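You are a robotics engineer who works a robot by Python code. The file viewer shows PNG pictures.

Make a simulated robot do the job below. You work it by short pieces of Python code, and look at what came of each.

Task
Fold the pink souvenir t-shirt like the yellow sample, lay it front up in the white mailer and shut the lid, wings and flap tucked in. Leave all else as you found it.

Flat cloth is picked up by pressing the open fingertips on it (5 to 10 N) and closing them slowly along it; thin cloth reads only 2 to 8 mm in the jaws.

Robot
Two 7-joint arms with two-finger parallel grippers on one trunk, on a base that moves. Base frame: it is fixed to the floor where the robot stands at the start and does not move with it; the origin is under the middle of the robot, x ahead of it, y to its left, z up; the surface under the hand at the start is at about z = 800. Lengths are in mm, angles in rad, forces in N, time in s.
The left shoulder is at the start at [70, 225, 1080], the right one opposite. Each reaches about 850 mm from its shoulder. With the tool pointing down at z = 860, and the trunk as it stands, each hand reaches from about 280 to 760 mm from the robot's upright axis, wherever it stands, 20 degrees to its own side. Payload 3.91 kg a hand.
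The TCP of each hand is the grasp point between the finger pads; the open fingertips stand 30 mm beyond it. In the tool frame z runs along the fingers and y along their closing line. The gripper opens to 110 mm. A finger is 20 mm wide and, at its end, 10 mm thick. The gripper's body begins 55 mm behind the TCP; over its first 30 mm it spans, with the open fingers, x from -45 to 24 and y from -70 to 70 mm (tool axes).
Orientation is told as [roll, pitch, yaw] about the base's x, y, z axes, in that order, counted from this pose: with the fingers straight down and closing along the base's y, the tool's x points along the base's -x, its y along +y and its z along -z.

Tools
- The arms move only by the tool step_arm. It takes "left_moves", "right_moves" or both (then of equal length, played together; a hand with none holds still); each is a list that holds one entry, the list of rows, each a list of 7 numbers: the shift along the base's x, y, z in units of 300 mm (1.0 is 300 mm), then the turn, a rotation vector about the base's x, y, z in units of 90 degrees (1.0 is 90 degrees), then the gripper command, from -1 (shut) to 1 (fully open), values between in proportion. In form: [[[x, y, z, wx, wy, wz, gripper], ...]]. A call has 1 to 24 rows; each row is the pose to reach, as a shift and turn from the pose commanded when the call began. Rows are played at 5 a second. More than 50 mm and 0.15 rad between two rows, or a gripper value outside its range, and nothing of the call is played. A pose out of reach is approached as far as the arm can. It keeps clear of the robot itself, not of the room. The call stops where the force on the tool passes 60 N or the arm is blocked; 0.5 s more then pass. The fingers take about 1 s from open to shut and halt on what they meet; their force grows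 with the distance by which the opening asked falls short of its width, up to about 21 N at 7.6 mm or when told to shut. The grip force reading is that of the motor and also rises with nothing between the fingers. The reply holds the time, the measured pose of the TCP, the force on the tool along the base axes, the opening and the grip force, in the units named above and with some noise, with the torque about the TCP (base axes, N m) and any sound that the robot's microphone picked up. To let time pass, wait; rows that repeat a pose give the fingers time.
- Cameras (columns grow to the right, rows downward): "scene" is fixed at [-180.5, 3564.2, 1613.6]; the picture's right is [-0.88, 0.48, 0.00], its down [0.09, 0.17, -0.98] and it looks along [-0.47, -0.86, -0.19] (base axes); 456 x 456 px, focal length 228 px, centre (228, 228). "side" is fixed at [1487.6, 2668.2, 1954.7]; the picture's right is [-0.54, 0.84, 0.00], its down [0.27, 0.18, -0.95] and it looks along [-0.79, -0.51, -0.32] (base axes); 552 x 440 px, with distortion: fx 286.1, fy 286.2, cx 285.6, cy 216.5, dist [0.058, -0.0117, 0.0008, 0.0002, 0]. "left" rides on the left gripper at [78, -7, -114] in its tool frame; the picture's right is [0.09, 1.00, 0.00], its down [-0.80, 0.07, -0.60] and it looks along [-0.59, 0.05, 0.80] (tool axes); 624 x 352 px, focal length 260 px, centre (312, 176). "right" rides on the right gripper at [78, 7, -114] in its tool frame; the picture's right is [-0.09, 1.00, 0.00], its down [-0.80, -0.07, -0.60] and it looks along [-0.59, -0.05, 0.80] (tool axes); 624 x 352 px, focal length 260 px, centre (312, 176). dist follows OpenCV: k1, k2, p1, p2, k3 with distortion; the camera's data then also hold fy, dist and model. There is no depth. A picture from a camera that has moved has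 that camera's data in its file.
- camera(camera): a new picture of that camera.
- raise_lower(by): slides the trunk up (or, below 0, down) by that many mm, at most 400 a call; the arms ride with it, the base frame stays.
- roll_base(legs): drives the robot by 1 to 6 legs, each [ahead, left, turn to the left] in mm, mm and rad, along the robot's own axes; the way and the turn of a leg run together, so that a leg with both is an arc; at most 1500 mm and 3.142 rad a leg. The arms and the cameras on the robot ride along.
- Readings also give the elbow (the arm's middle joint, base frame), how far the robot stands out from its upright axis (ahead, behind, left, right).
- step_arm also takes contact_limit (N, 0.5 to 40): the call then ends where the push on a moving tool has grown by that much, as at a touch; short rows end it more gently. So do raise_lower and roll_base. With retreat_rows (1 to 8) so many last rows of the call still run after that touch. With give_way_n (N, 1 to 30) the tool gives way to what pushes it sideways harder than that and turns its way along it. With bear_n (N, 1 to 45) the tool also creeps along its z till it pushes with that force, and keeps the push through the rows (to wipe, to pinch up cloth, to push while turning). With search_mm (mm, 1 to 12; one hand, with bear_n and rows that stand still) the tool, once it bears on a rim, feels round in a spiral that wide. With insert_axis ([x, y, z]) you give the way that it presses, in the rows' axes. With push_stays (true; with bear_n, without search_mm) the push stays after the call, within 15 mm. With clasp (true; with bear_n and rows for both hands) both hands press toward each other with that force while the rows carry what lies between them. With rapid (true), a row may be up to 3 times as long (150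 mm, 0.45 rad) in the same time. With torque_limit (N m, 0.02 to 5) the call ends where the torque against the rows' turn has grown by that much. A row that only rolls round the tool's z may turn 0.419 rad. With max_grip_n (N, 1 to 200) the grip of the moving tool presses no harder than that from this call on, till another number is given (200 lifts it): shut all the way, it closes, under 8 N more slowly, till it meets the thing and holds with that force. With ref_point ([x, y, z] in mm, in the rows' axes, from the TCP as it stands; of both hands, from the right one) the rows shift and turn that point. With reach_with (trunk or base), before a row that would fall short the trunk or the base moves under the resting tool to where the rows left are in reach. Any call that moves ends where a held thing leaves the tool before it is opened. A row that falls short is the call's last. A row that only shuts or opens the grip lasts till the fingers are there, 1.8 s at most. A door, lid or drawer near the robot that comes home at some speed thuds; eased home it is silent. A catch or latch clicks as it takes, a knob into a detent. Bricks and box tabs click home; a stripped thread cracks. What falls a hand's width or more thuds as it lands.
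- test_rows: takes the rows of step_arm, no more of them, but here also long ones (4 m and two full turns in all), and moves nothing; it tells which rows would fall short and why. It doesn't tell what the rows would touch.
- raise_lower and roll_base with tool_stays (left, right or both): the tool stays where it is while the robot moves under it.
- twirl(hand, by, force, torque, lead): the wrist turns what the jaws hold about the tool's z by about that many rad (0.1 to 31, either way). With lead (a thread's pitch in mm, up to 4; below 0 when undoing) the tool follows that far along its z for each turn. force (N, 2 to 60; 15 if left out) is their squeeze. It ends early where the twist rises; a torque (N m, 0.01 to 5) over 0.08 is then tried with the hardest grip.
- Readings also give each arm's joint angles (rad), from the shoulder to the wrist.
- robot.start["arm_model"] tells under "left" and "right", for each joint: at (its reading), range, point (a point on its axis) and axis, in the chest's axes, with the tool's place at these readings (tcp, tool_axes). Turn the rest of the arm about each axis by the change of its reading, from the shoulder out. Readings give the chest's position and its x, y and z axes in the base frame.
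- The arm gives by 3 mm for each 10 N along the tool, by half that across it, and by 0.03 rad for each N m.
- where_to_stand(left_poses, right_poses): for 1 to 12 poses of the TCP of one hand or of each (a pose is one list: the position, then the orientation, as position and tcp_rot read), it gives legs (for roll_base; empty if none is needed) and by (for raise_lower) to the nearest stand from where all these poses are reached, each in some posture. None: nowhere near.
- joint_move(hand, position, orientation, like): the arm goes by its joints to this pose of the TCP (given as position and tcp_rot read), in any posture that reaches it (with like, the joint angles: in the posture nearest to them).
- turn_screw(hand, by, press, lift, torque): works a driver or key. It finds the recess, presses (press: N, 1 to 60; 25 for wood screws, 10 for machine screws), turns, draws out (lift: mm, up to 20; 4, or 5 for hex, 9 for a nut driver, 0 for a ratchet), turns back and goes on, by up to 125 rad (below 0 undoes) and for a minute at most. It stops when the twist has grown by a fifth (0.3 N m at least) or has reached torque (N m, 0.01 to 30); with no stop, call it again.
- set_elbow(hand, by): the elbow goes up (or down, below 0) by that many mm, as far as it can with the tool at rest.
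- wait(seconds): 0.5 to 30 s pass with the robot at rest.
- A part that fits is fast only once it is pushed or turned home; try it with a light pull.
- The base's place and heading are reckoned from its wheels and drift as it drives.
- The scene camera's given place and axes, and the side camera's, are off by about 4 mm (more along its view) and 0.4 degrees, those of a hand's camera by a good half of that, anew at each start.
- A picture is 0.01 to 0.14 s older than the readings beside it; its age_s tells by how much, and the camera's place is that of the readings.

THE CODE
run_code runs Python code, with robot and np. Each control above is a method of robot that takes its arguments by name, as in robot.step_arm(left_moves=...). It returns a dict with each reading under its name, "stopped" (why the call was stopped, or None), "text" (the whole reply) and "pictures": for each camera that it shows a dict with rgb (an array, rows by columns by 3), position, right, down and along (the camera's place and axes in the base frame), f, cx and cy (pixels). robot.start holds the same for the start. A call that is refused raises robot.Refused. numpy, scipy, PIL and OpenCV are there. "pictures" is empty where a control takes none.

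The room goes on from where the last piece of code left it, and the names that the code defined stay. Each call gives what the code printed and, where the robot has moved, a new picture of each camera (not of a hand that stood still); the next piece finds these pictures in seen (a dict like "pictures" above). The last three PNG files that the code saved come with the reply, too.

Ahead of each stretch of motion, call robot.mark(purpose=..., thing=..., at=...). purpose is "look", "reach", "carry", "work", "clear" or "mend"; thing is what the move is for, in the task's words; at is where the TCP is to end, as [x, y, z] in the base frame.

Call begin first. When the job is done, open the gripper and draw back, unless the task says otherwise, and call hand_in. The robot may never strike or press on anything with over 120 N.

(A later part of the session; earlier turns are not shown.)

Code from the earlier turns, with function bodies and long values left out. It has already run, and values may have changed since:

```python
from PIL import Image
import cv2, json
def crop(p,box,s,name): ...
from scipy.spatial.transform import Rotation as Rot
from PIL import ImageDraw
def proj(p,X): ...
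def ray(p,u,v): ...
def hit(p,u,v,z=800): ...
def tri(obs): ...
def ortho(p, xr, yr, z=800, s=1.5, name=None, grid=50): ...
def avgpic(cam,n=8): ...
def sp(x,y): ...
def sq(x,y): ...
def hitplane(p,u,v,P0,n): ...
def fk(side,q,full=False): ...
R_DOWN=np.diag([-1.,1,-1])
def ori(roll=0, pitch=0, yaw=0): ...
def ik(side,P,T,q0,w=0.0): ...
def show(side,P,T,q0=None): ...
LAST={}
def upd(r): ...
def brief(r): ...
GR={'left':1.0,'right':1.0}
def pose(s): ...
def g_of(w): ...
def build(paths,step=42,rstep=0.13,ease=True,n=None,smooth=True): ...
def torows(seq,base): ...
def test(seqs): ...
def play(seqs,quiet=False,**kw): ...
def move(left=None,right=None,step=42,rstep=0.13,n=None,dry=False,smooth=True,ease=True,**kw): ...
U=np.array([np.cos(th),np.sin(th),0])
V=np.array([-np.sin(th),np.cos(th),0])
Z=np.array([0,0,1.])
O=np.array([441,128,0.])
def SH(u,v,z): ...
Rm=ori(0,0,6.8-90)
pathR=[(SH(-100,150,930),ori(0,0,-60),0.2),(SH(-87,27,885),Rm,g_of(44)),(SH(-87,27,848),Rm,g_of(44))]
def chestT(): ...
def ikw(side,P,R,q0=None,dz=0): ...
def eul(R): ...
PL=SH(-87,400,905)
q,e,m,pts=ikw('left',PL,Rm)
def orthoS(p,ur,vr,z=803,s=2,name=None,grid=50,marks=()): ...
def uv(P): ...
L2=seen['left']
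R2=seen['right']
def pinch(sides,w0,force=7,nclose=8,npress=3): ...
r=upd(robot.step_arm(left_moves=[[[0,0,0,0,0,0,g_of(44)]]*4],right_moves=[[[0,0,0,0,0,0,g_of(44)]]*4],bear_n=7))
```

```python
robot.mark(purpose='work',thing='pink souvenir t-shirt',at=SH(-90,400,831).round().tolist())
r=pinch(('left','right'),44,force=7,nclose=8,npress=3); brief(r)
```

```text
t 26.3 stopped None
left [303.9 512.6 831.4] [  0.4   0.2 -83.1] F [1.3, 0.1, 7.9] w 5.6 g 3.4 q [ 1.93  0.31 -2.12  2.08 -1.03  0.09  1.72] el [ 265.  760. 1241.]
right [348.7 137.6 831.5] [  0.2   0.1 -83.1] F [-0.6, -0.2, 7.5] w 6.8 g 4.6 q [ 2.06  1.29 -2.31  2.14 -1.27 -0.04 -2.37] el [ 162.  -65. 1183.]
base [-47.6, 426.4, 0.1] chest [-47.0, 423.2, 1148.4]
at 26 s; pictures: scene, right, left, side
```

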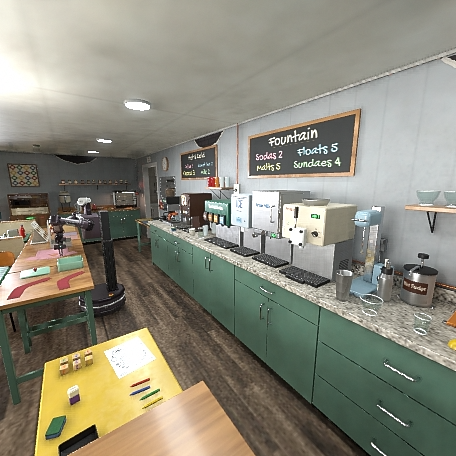

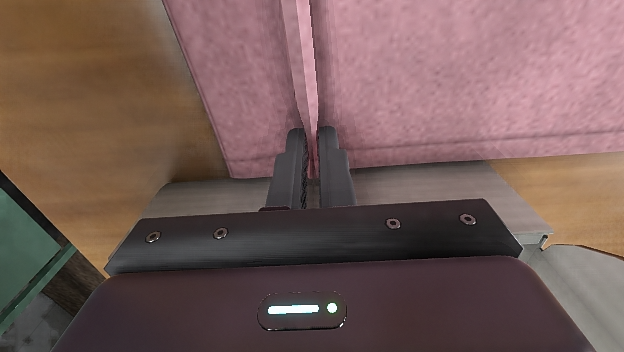

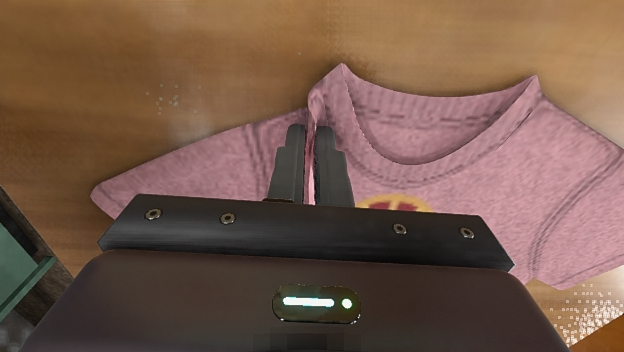

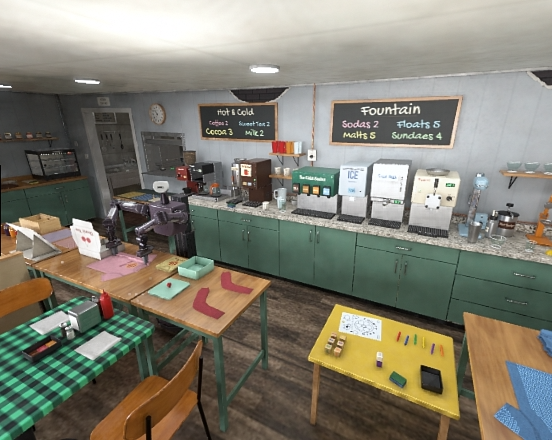

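```python
def segd(a,b,P):
    t=np.clip(((P-a)@(b-a))/((b-a)@(b-a)),0,1); return np.linalg.norm(a+t[:,None]*(b-a)-P,axis=1).min()
LID=np.array([[460,185,z] for z in range(900,1056,15)]+[[468,122,1078],[467,116,1135],[475,60,1135],[482,0,1135],[490,-60,1135],[464,150,1066]],float)
dv=122
def pr(u,dvv,z,R=Rm): return (SH(u,22+dvv,z),R,-1)
def pl(u,dvv,z,R=Rm): return (SH(u,400+dvv,z),R,-1)
lift=[(-92,10,880),(-110,80,1000),(-140,dv,1120),(-145,dv,1165)]
lay=[(-100,dv,1135),(50,dv,990),(170,dv,872),(198,dv,842)]
move([pl(*w) for w in lift],[pr(*w) for w in lift],dry=True)
move([pl(*w) for w in lift+lay],[pr(*w) for w in lift+lay],dry=True)
q=np.array(LAST['right_joint angles'])
for w in lift+lay+[(0,dv,1040),(100,dv,940),(130,dv,910)]:
    q,e,m,pts=ikw('right',pr(*w)[0],Rm,q); print(w,round(e,1),round(m,2),q.round(2),pts[3].round(),'lid dist',round(min(segd(pts[3],pts[4],LID),segd(pts[4],pts[5],LID),segd(pts[5],pr(*w)[0],LID))))
```

```text
10 rows: left hand would fall short: row 10 (row 10: joint 1, 5 at its end (1 is at the shoulder); short by 10.0 mm and 0.0 rad; another posture of the arm reaches the last pose; with reach_with the robot looks for a place from which the rows are in reach)
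right hand would fall short: row 9, 10 (row 9: joint 1, 5 at its end (1 is at the shoulder); short by 12.0 mm and 0.0 rad; another posture of the arm reaches the last pose; with reach_with the robot looks for a place from which the rows are in reach)
21 rows: right hand would fall short: row 9 (row 9: joint 1, 5 at its end (1 is at the shoulder); short by 22.0 mm and 0.0 rad; another posture of the arm reaches the last pose; with reach_with the robot looks for a place from which the rows are in reach)
(-92, 10, 880) 0.0 0.04 [ 2.06  1.29 -2.13  2.19 -1.42  0.06 -2.29] [ 164.  -68. 1185.] lid dist 118
(-110, 80, 1000) 0.0 0.05 [ 2.57  1.02 -2.24  2.33 -1.42  0.5  -1.98] [ 168.  -33. 1284.] lid dist 144
(-140, 122, 1120) 0.0 0.01 [ 2.91  0.82 -2.15  2.27 -1.46  0.95 -1.93] [ 122.    2. 1356.] lid dist 201
(-145, 122, 1165) 22.1 0.0 [ 2.97  0.75 -2.15  2.18 -1.47  1.04 -1.97] [ 112.   17. 1373.] lid dist 224
(-100, 122, 1135) 0.0 0.05 [ 2.91  0.69 -2.26  2.11 -1.41  0.95 -2.03] [ 127.   31. 1379.] lid dist 176
(50, 122, 990) 0.0 0.26 [ 2.31  0.54 -2.29  1.7  -1.21  0.58 -2.12] [ 259.   83. 1317.] lid dist 93
(170, 122, 872) 0.0 0.26 [ 1.85  0.26 -2.31  1.01 -1.13  0.57 -2.38] [ 333.  171. 1216.] lid dist 129
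(198, 122, 842) 0.0 0.17 [ 1.73  0.12 -2.39  0.73 -1.09  0.68 -2.44] [ 341.  210. 1180.] lid dist 119
(0, 122, 1040) 0.0 0.21 [ 2.51  0.61 -2.3   1.89 -1.26  0.67 -2.06] [ 217.   60. 1346.] lid dist 93
(100, 122, 940) 0.0 0.28 [ 2.12  0.45 -2.29  1.47 -1.17  0.53 -2.21] [ 296.  111. 1280.] lid dist 116
(130, 122, 910) 0.0 0.28 [ 2.    0.38 -2.28  1.29 -1.15  0.53 -2.28] [ 314.  133. 1255.] lid dist 137
at 26 s; pictures: scene, side
```

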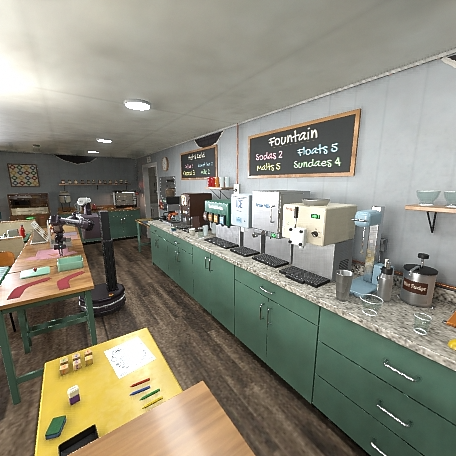

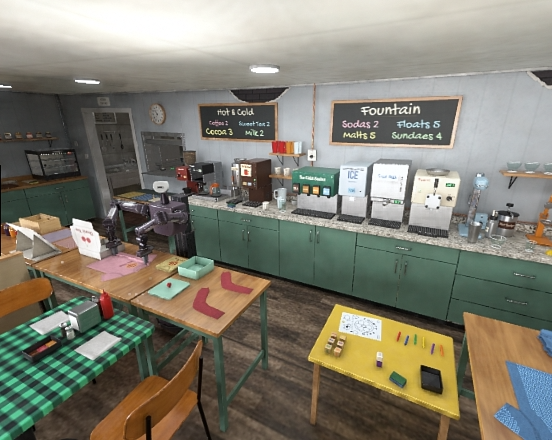

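```python
def tilt(R,fwd=0,left=0):
    return Rot.from_rotvec(U*np.radians(left)).as_matrix()@Rot.from_rotvec(-V*np.radians(fwd)).as_matrix()@R
lift=[(-92,10,880,Rm),(-110,80,1000,tilt(Rm,8)),(-135,dv,1110,tilt(Rm,20)),(-140,dv,1160,tilt(Rm,25))]
sq_=build({'left':[pl(*w) for w in lift],'right':[pr(*w) for w in lift]},step=30)
rr=robot.test_rows(**{s+'_moves':[torows(q,pose(s))] for s,q in sq_.items()}); print(rr['text'])
if 'short' not in rr['text']:
    robot.mark(purpose='work',thing='pink souvenir t-shirt',at=pl(*lift[-1])[0].round().tolist())
    r=play(sq_)
    crop(avgpic('side',6),(60,180,200,290),9,'c.png')
```

```text
left hand would fall short: row 10, 11, 12, 14 (row 10: joint 4, 5 at its end (1 is at the shoulder); short by 3.0 mm and 0.0 rad; another posture of the arm reaches the last pose; with reach_with the robot looks for a place from which the rows are in reach)
right hand would fall short: row 10, 11, 12, 13, 14 (row 10: joint 4, 5 at its end (1 is at the shoulder); short by 7.0 mm and 0.017 rad; another posture of the arm reaches the last pose; with reach_with the robot looks for a place from which the rows are in reach)
at 26 s; pictures: scene, side
```

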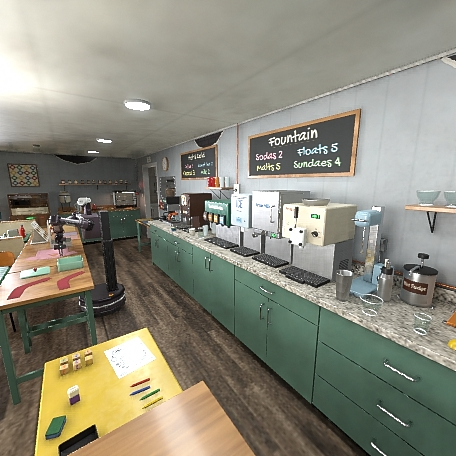

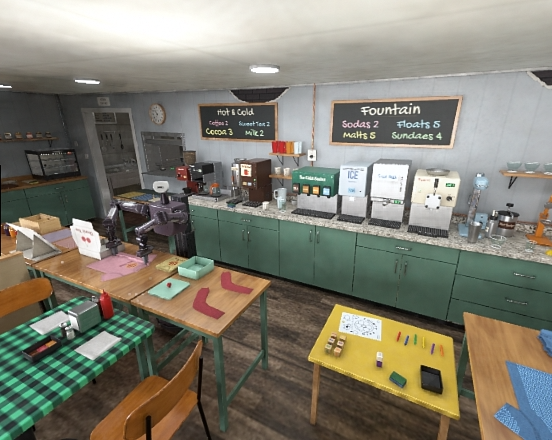

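```python
def trial(paths,**kw):
    sq=build(paths,**kw); N=len(next(iter(sq.values()))); idx=np.unique(np.linspace(0,N-1,min(N,24)).round().astype(int))
    rr=robot.test_rows(**{s+'_moves':[torows([q[i] for i in idx],pose(s))] for s,q in sq.items()}); return sq,rr['text']
for ut,tl in [(-120,8),(-115,12),(-105,10),(-125,12)]:
    lift=[(-92,10,880,Rm),(-98,80,1000,tilt(Rm,tl*0.2)),(ut+3,dv,1110,tilt(Rm,tl*0.7)),(ut,dv,1160,tilt(Rm,tl))]
    sq_,t=trial({'left':[pl(*w) for w in lift],'right':[pr(*w) for w in lift]},step=30); print(ut,tl,t[:400])
```

```text
-120 8 right hand would fall short: row 13, 14 (row 13: joint 1, 5 at its end (1 is at the shoulder); short by 3.0 mm and 0.0 rad; another posture of the arm reaches the last pose; with reach_with the robot looks for a place from which the rows are in reach)
-115 12 right hand would fall short: row 13 (row 13: joint 1, 5 at its end (1 is at the shoulder); short by 13.0 mm and 0.017 rad; another posture of the arm reaches the last pose; with reach_with the robot looks for a place from which the rows are in reach)
-105 10 right hand would fall short: row 13 (row 13: joint 1, 5 at its end (1 is at the shoulder); short by 5.0 mm and 0.0 rad; another posture of the arm reaches the last pose; with reach_with the robot looks for a place from which the rows are in reach)
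-125 12 right hand would fall short: row 13, 14 (row 13: joint 1, 5 at its end (1 is at the shoulder); short by 8.0 mm and 0.017 rad; another posture of the arm reaches the last pose; with reach_with the robot looks for a place from which the rows are in reach)
at 26 s; pictures: scene, side
```

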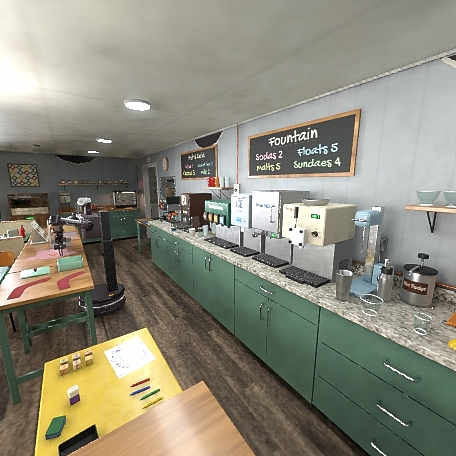

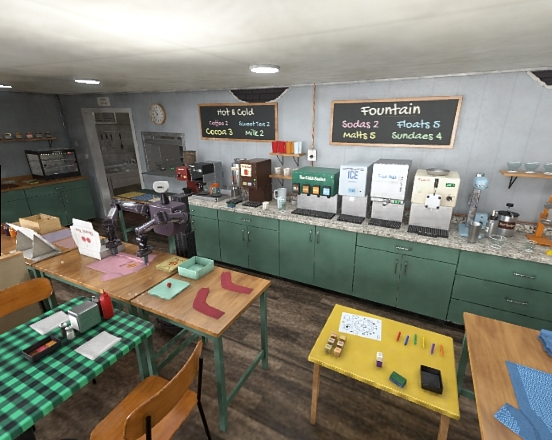

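```python
lift=[(-98,60,970,Rm),(-122,dv,1100,tilt(Rm,4)),(-128,dv,1160,tilt(Rm,7))]
robot.mark(purpose='work',thing='pink souvenir t-shirt',at=pl(*lift[-1])[0].round().tolist())
r=upd(robot.raise_lower(by=45)); brief(r)
sq_,t=trial({'left':[pl(*w) for w in lift],'right':[pr(*w) for w in lift]},step=30); print(t)
if 'short' not in t and min(r['left_width'],r['right_width'])>1.5:
    r=play(sq_)
crop(avgpic('side',6),(60,180,200,290),9,'c.png')
```

```text
t 27.6 stopped None
left [302.7 511.8 874.3] [  0.2   0.2 -83.3] F [-0.3, 0.9, 0.6] w 5.4 g 3.0 q [ 1.92  0.31 -2.13  2.08 -1.03  0.09  1.72] el [ 267.  759. 1284.]
right [349.5 137.6 875.1] [ -0.1   0.1 -83. ] F [0.0, -0.8, -0.4] w 3.6 g 21.3 q [ 2.06  1.28 -2.32  2.13 -1.26 -0.04 -2.37] el [ 164.  -67. 1228.]
base [-47.6, 426.4, 0.1] chest [-45.3, 423.5, 1194.9]
every row is in reach
t 31.1 stopped None
left [ 253.9  635.7 1158.5] [  6.8   0.1 -83. ] F [0.6, -0.2, -0.9] w 5.4 g 2.9 q [ 2.83  0.85 -2.    2.34 -1.43  0.84  1.41] el [  50.  876. 1394.]
right [ 297.2  257.5 1159.9] [  7.   -0.1 -83.3] F [0.6, -0.2, 0.1] w 3.6 g 20.7 q [ 2.88  0.9  -2.08  2.34 -1.46  0.82 -1.87] el [ 123.  -12. 1386.]
base [-47.6, 426.4, 0.1] chest [-47.1, 425.5, 1194.6]
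at 31 s; pictures: scene, right, left, side, c.png
```

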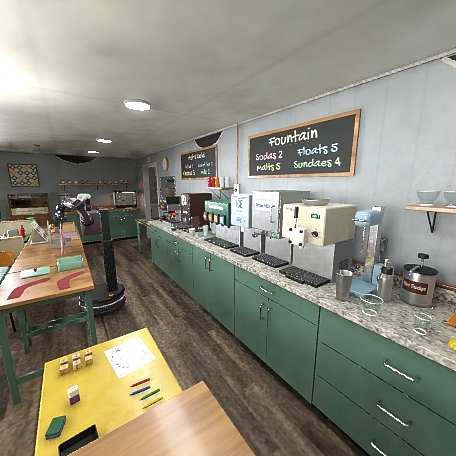

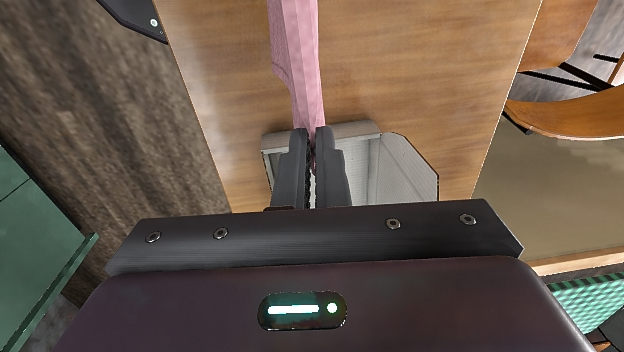

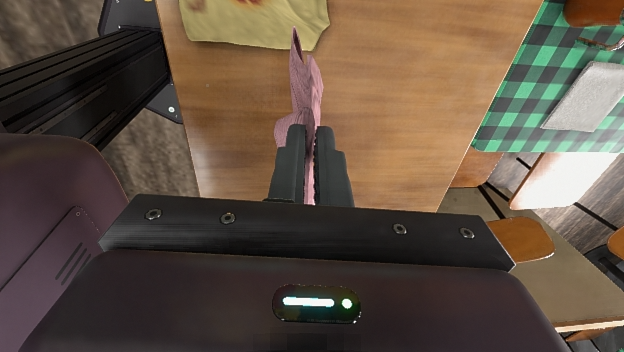

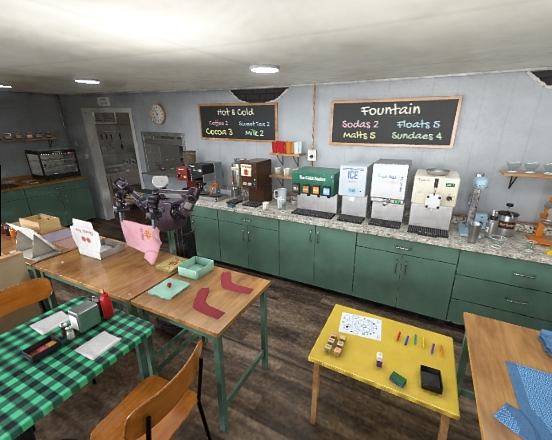

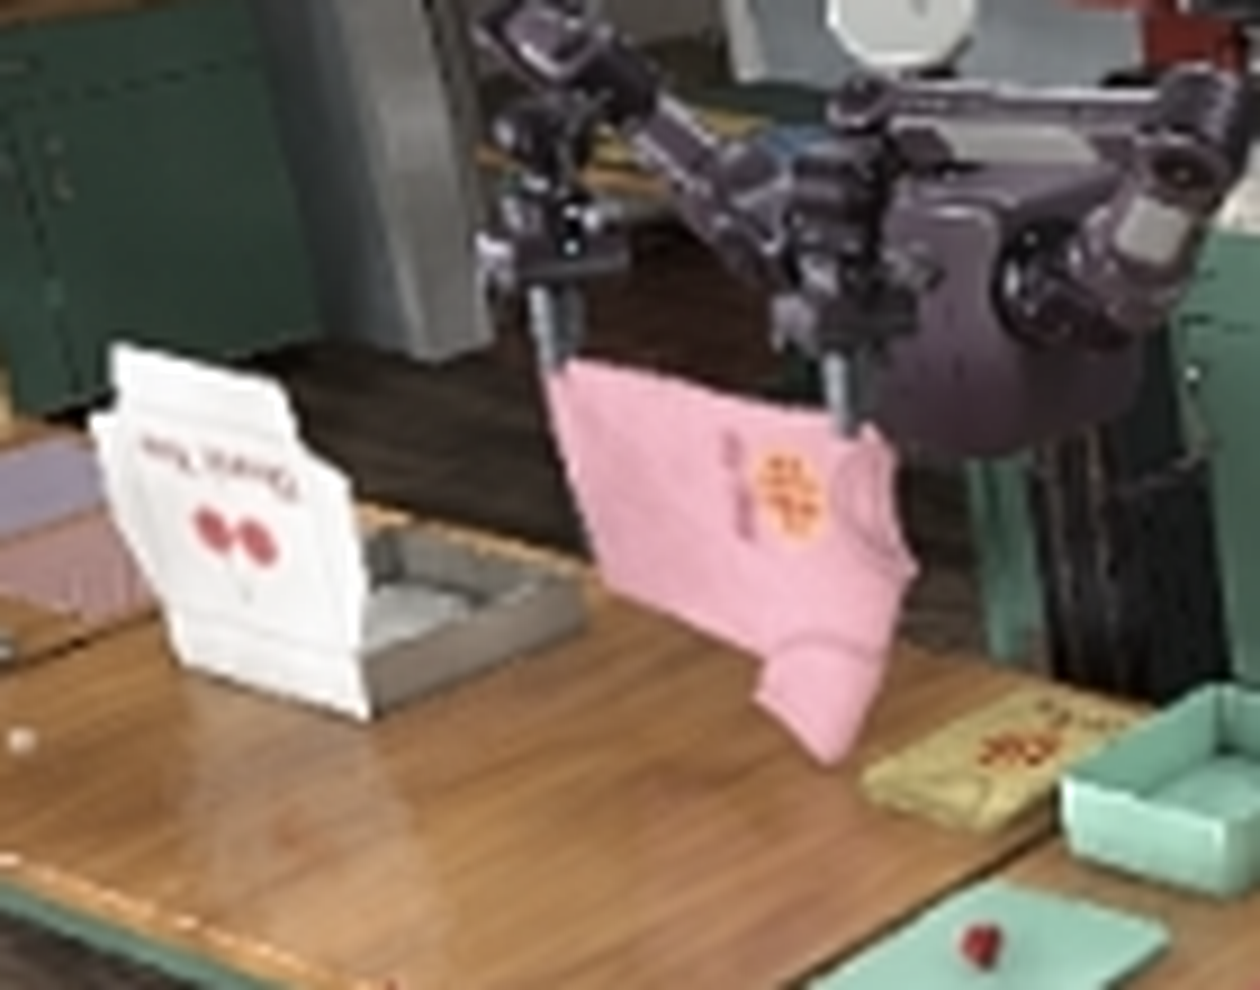

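```python
lay=[(-112,dv,1130,tilt(Rm,6)),(30,dv,1000,tilt(Rm,2)),(160,dv,880,Rm),(185,dv,856,Rm),(200,dv,843,Rm)]
sq_,t=trial({'left':[pl(*w) for w in lay],'right':[pr(*w) for w in lay]},step=24); print(t,len(sq_['left']))
if 'short' not in t:
    robot.mark(purpose='work',thing='pink souvenir t-shirt',at=pl(*lay[-1])[0].round().tolist())
    r=play(sq_)
    crop(avgpic('side',6),(60,180,200,290),9,'c.png')
```

```text
every row is in reach 21
t 36.6 stopped None
left [576.  666.7 844.6] [  0.2  -0.2 -83.5] F [-0.3, 0.0, -0.4] w 5.4 g 2.9 q [ 1.63  0.16 -2.23  0.76 -1.12  0.5   0.71] el [ 292.  719. 1202.]
right [621.7 291.8 843.9] [  0.4   0.2 -83.2] F [-1.2, -0.5, -0.5] w 3.6 g 21.2 q [ 1.64  0.16 -2.32  0.72 -1.07  0.58 -2.47] el [ 343.  203. 1201.]
base [-47.6, 426.4, 0.1] chest [-42.9, 425.0, 1194.1]
at 37 s; pictures: scene, right, left, side, c.png
```

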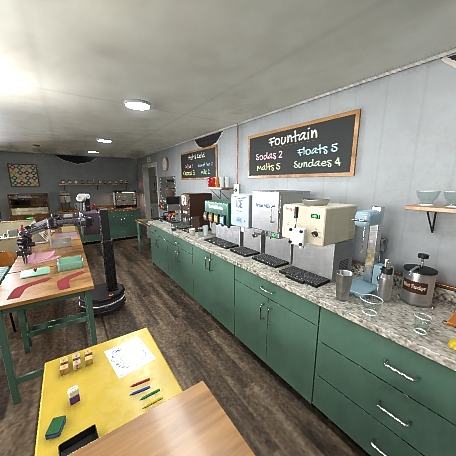

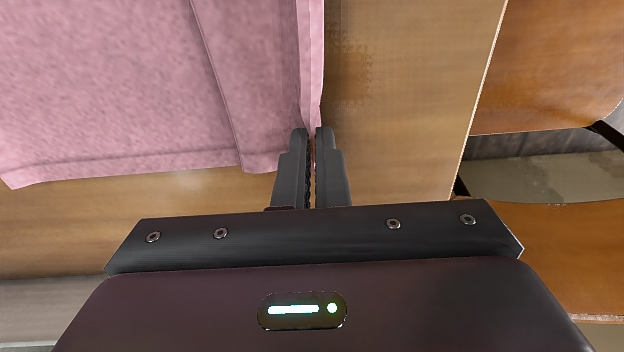

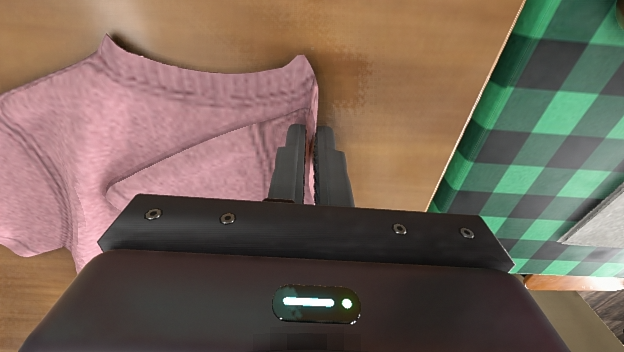

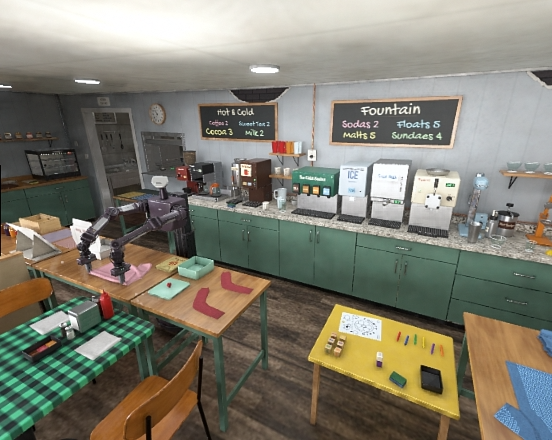

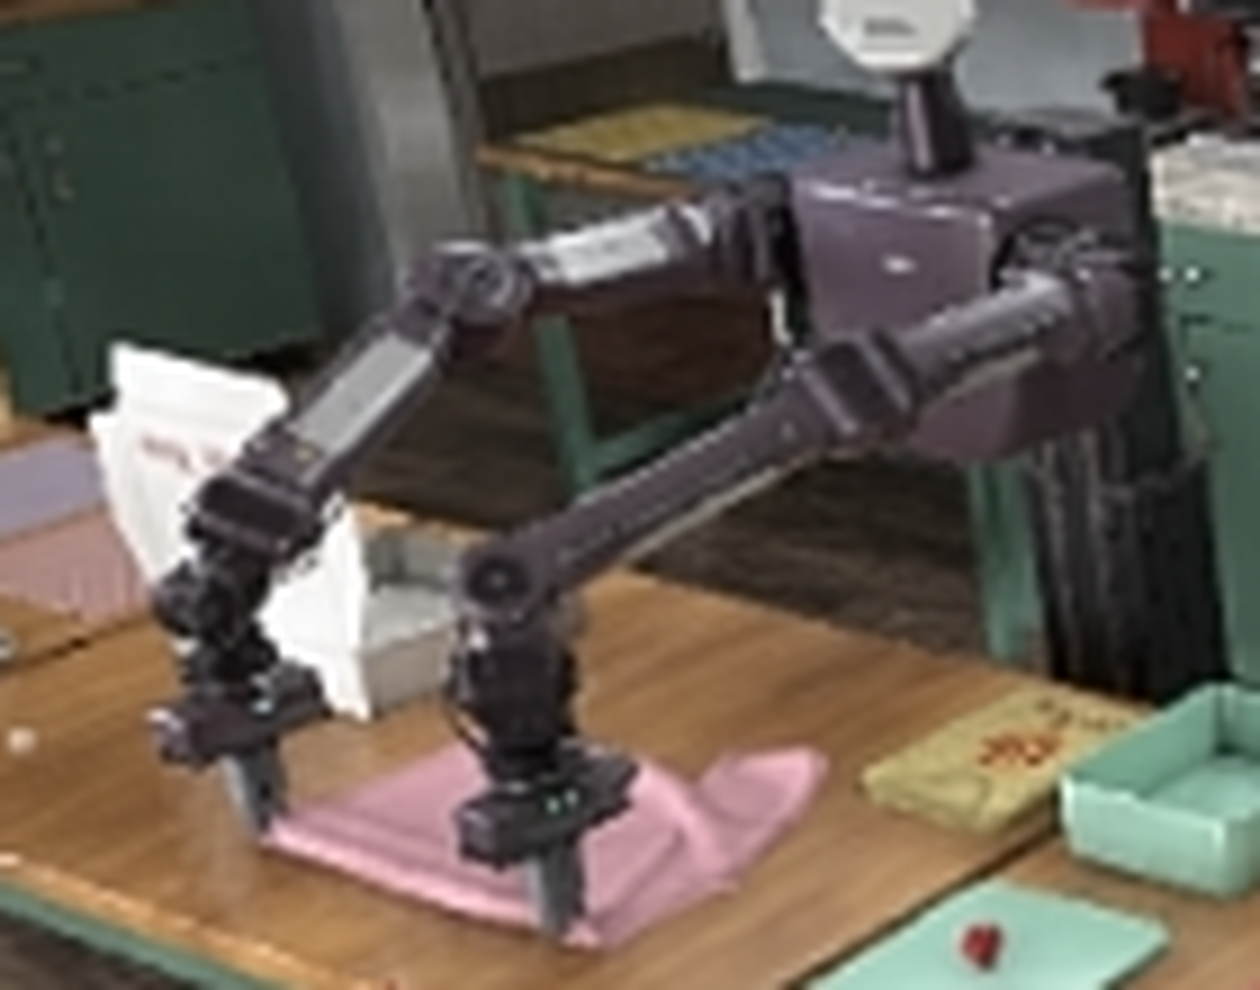

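```python
L3=seen['left'];R3=seen['right'];S3=avgpic('side',12);C3=avgpic('scene',12)
orthoS(S3,(-250,320),(50,700),z=803,s=1.6,name='a.png')
crop(L3,(0,0,400,300),3.5,'b.png')
crop(C3,(10,235,80,275),18,'c.png')
```

```text
at 37 s; pictures: a.png, b.png, c.png
```

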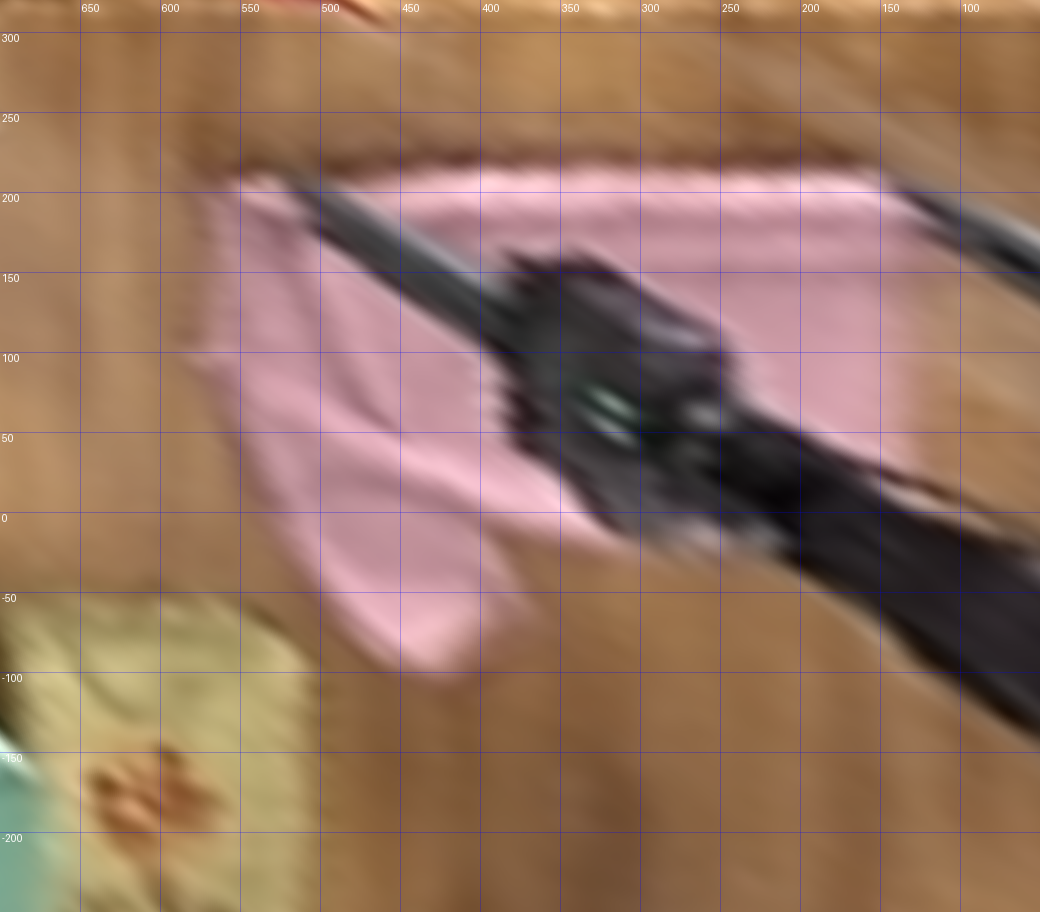

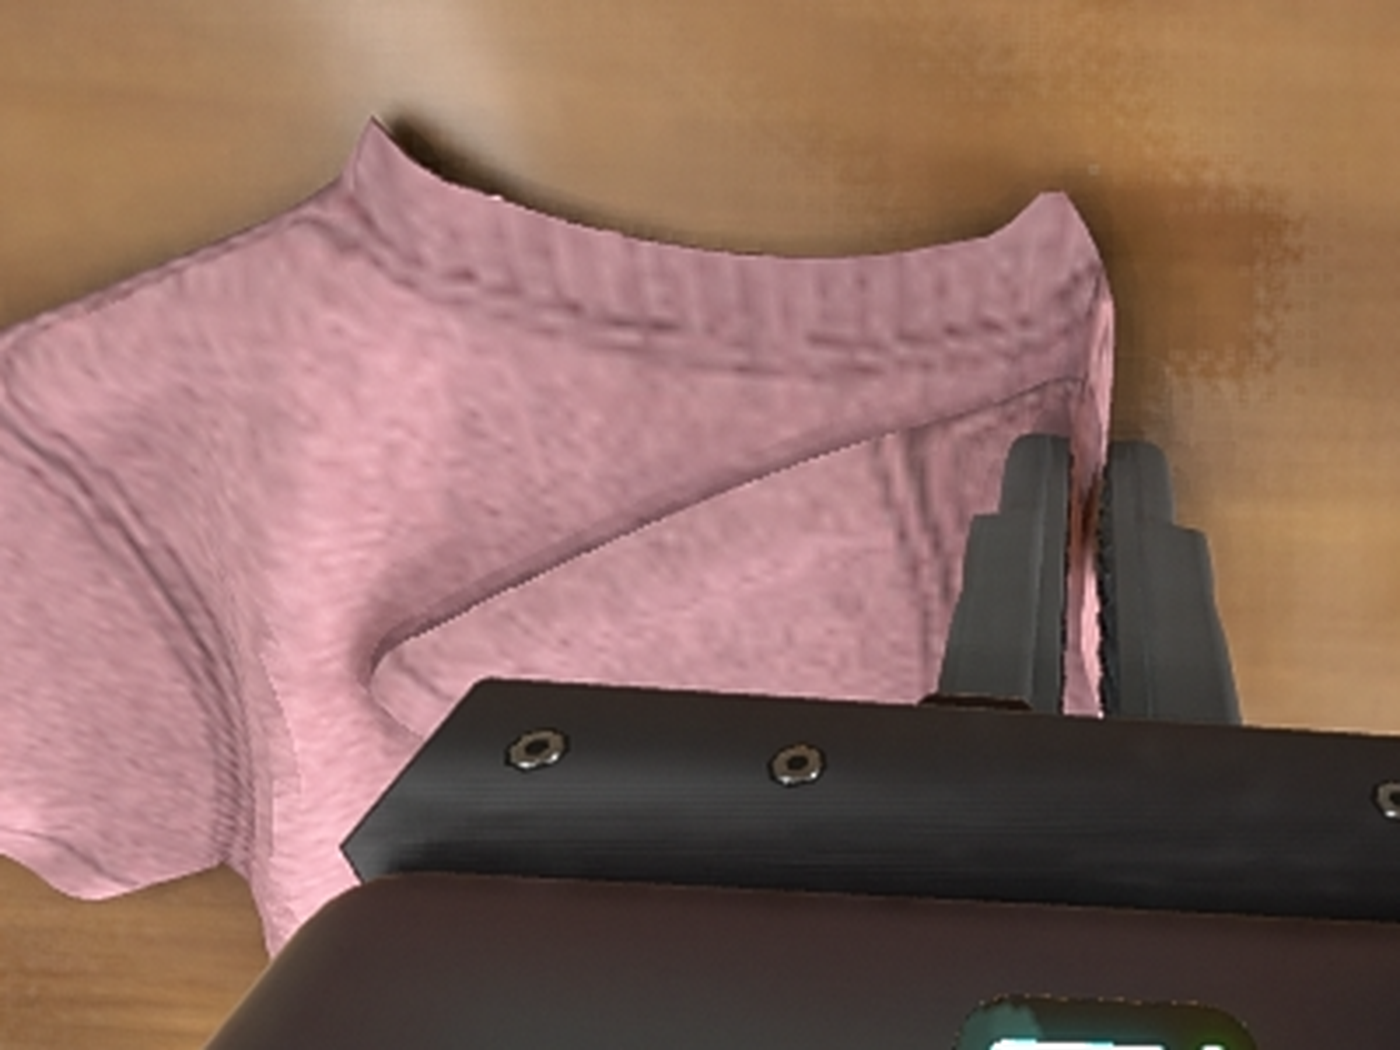

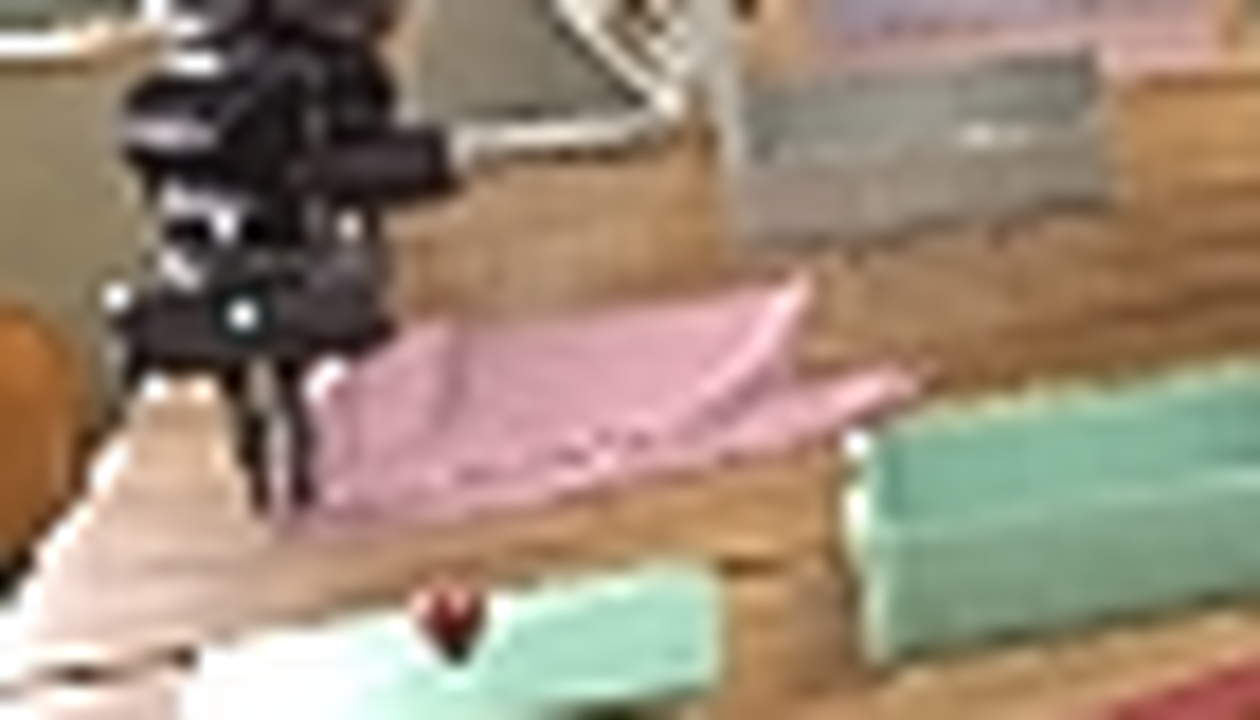

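```python
print(uv(hit(R3,12,189,803)),uv(hit(R3,243,173,806)),uv(hit(R3,190,0,806)))
w=[(236,dv,840,Rm)]
sq_,t=trial({'left':[pl(*a) for a in w],'right':[pr(*a) for a in w]},step=9); print(t)
if 'short' not in t:
    robot.mark(purpose='work',thing='pink souvenir t-shirt',at=pl(*w[-1])[0].round().tolist())
    r=play(sq_)
    S3=avgpic('side',12);C3=avgpic('scene',12)
    orthoS(S3,(-250,320),(50,700),z=803,s=1.6,name='a.png'); crop(C3,(10,235,80,275),18,'c.png')
```

```text
[-33.5 115.7 803. ] [146.6 116.2 806. ] [146.4 219.7 806. ]
left hand would fall short: row 5, 6 (row 5: joint 3 at its end (1 is at the shoulder); short by 7.0 mm and 0.0 rad; another posture of the arm reaches the last pose; with reach_with the robot looks for a place from which the rows are in reach)
right hand would fall short: row 4, 5, 6 (row 4: joint 3 at its end (1 is at the shoulder); short by 5.0 mm and 0.0 rad; another posture of the arm reaches the last pose; with reach_with the robot looks for a place from which the rows are in reach)
at 37 s; pictures: scene, side
```

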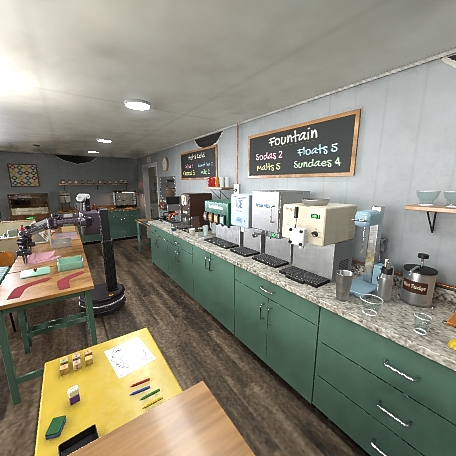

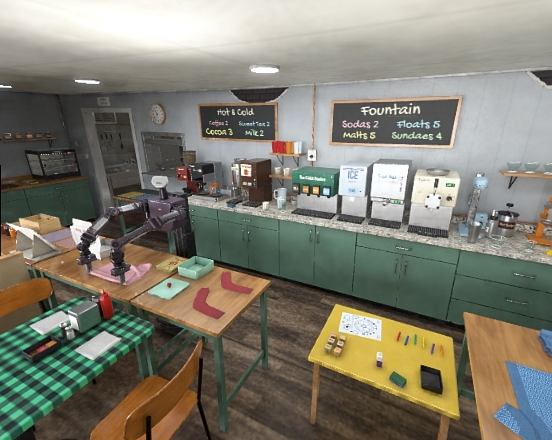

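```python
w=[(228,dv,840,tilt(Rm,6))]
sq_,t=trial({'left':[pl(*a) for a in w],'right':[pr(*a) for a in w]},step=8); print(t)
if 'short' not in t:
    robot.mark(purpose='work',thing='pink souvenir t-shirt',at=pl(*w[-1])[0].round().tolist())
    r=play(sq_)
    S3=avgpic('side',12);C3=avgpic('scene',12)
    orthoS(S3,(-250,320),(50,700),z=803,s=1.6,name='a.png'); crop(C3,(10,235,80,275),18,'c.png')
```

```text
every row is in reach
t 38.7 stopped None
left [607.  674.5 841.1] [  6.    0.2 -83.2] F [0.4, -0.5, -0.6] w 5.4 g 3.0 q [ 1.6   0.13 -2.24  0.66 -1.04  0.45  0.7 ] el [ 293.  711. 1191.]
right [651.  300.6 838.1] [  5.7  -0.2 -83.1] F [-0.1, 0.3, 1.9] w 3.6 g 21.3 q [ 1.6   0.11 -2.34  0.61 -0.99  0.55 -2.45] el [ 345.  218. 1188.]
base [-47.6, 426.4, 0.1] chest [-42.9, 425.1, 1194.1]
at 39 s; pictures: scene, right, left, side, a.png, c.png
```

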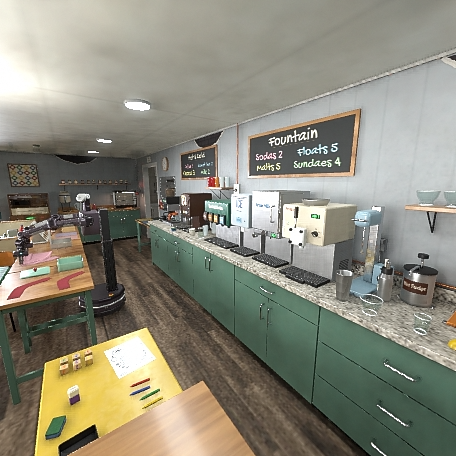

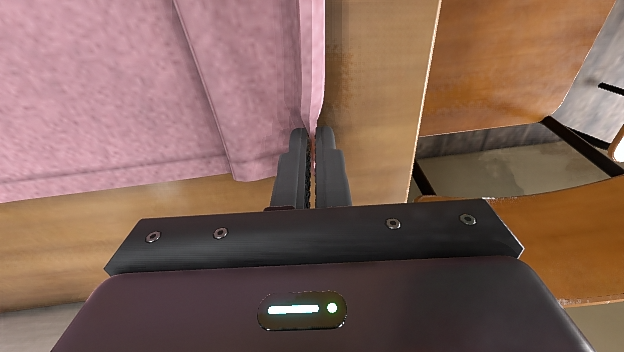

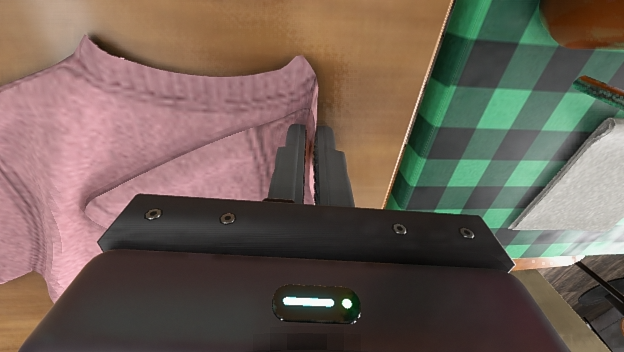

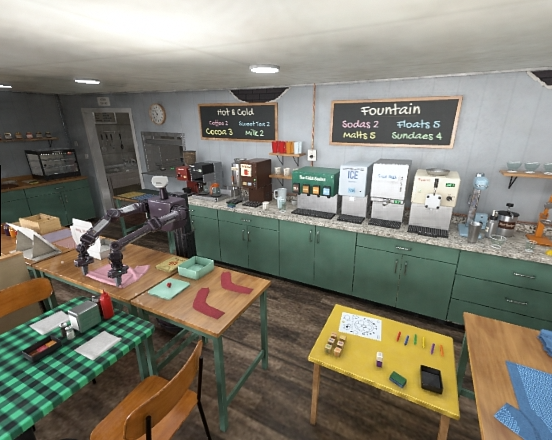

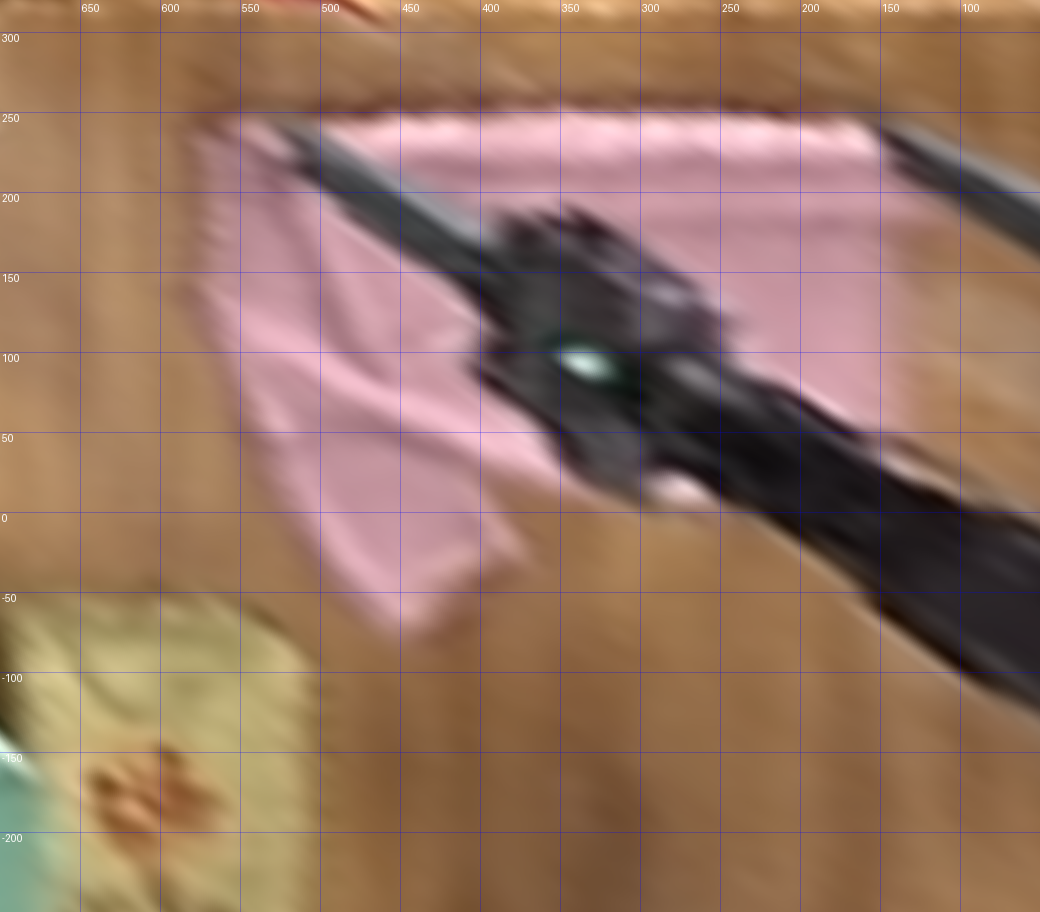

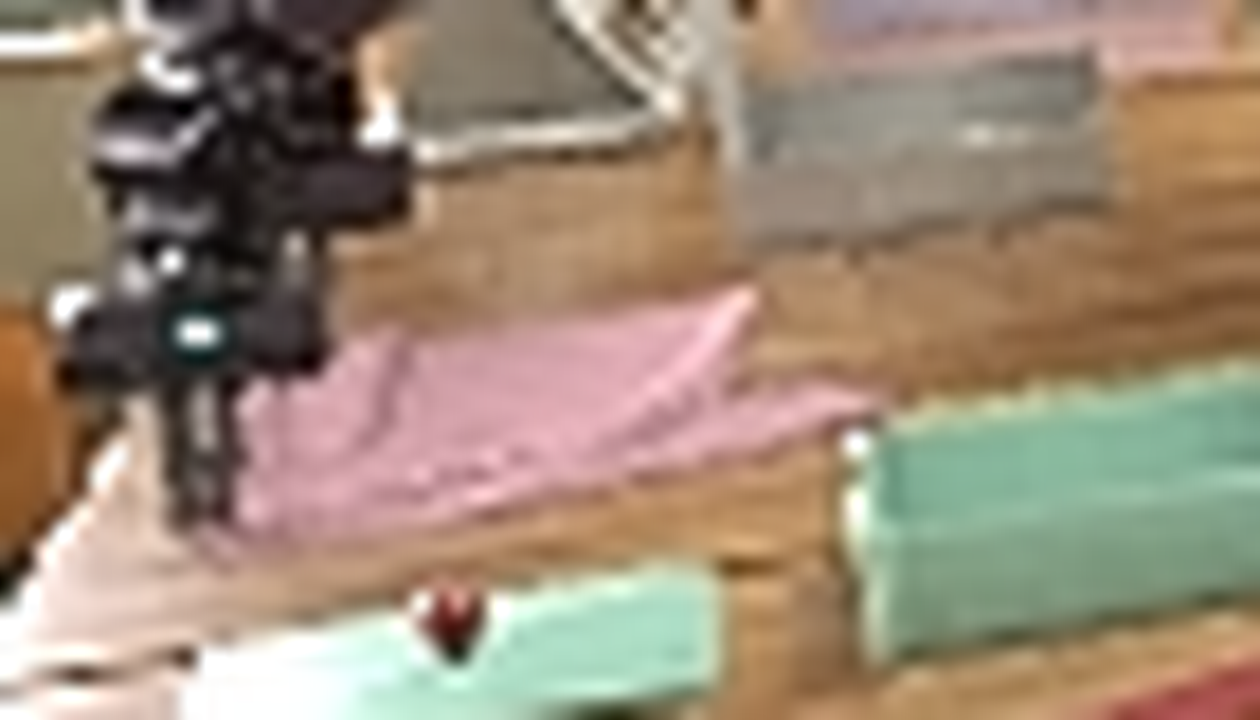

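```python
robot.mark(purpose='clear',thing='pink souvenir t-shirt',at=SH(232,522,885).round().tolist())
Rt=tilt(Rm,6)
r=move([(SH(229,522,843),Rt,g_of(22)),(SH(229,522,844),Rt,g_of(24))],[(SH(229,144,843),Rt,g_of(22)),(SH(229,144,844),Rt,g_of(24))],n=4,quiet=True,ease=False)
print(r['left_width'],r['right_width'])
robot.mark(purpose='reach',thing='pink souvenir t-shirt',at=SH(0,460,950).round().tolist())
pL=[(SH(228,522,885),Rt,g_of(30)),(SH(150,500,935),Rm,g_of(40)),(SH(10,450,950),Rm,g_of(44))]
pR=[(SH(228,144,885),Rt,g_of(30)),(SH(150,148,935),Rm,g_of(40)),(SH(40,150,950),Rm,g_of(44))]
sq_,t=trial({'left':pL,'right':pR}); print(t)
if 'short' not in t and min(r['left_width'],r['right_width'])>15:
    r=play(sq_)
    L4=r['pictures'].get('left') or robot.camera(camera='left')['pictures']['left']; R4=robot.camera(camera='right')['pictures']['right']
    orthoS(L4,(-150,320),(250,650),z=805,s=2.2,name='a.png'); orthoS(R4,(-150,320),(-50,350),z=805,s=2.2,name='b.png')
    crop(avgpic('side',6),(60,200,200,300),9,'c.png')
```

```text
24.2 24.2
every row is in reach
t 43.0 stopped None
left [397.9 575.9 947.8] [  0.1   0.1 -82.8] F [0.2, -0.8, 0.6] w 44.3 g 0.0 q [ 1.95  0.5  -1.98  1.83 -1.27  0.26  1.33] el [ 240.  808. 1289.]
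right [460.5 282.4 949.9] [  0.4  -0.1 -83.2] F [-0.2, 0.0, 0.6] w 43.3 g 0.1 q [ 2.01  0.67 -2.11  1.77 -1.25  0.28 -2.1 ] el [ 286.   58. 1291.]
base [-47.6, 426.4, 0.1] chest [-43.9, 425.4, 1194.4]
at 43 s; pictures: scene, right, left, side, a.png, b.png, c.png
```

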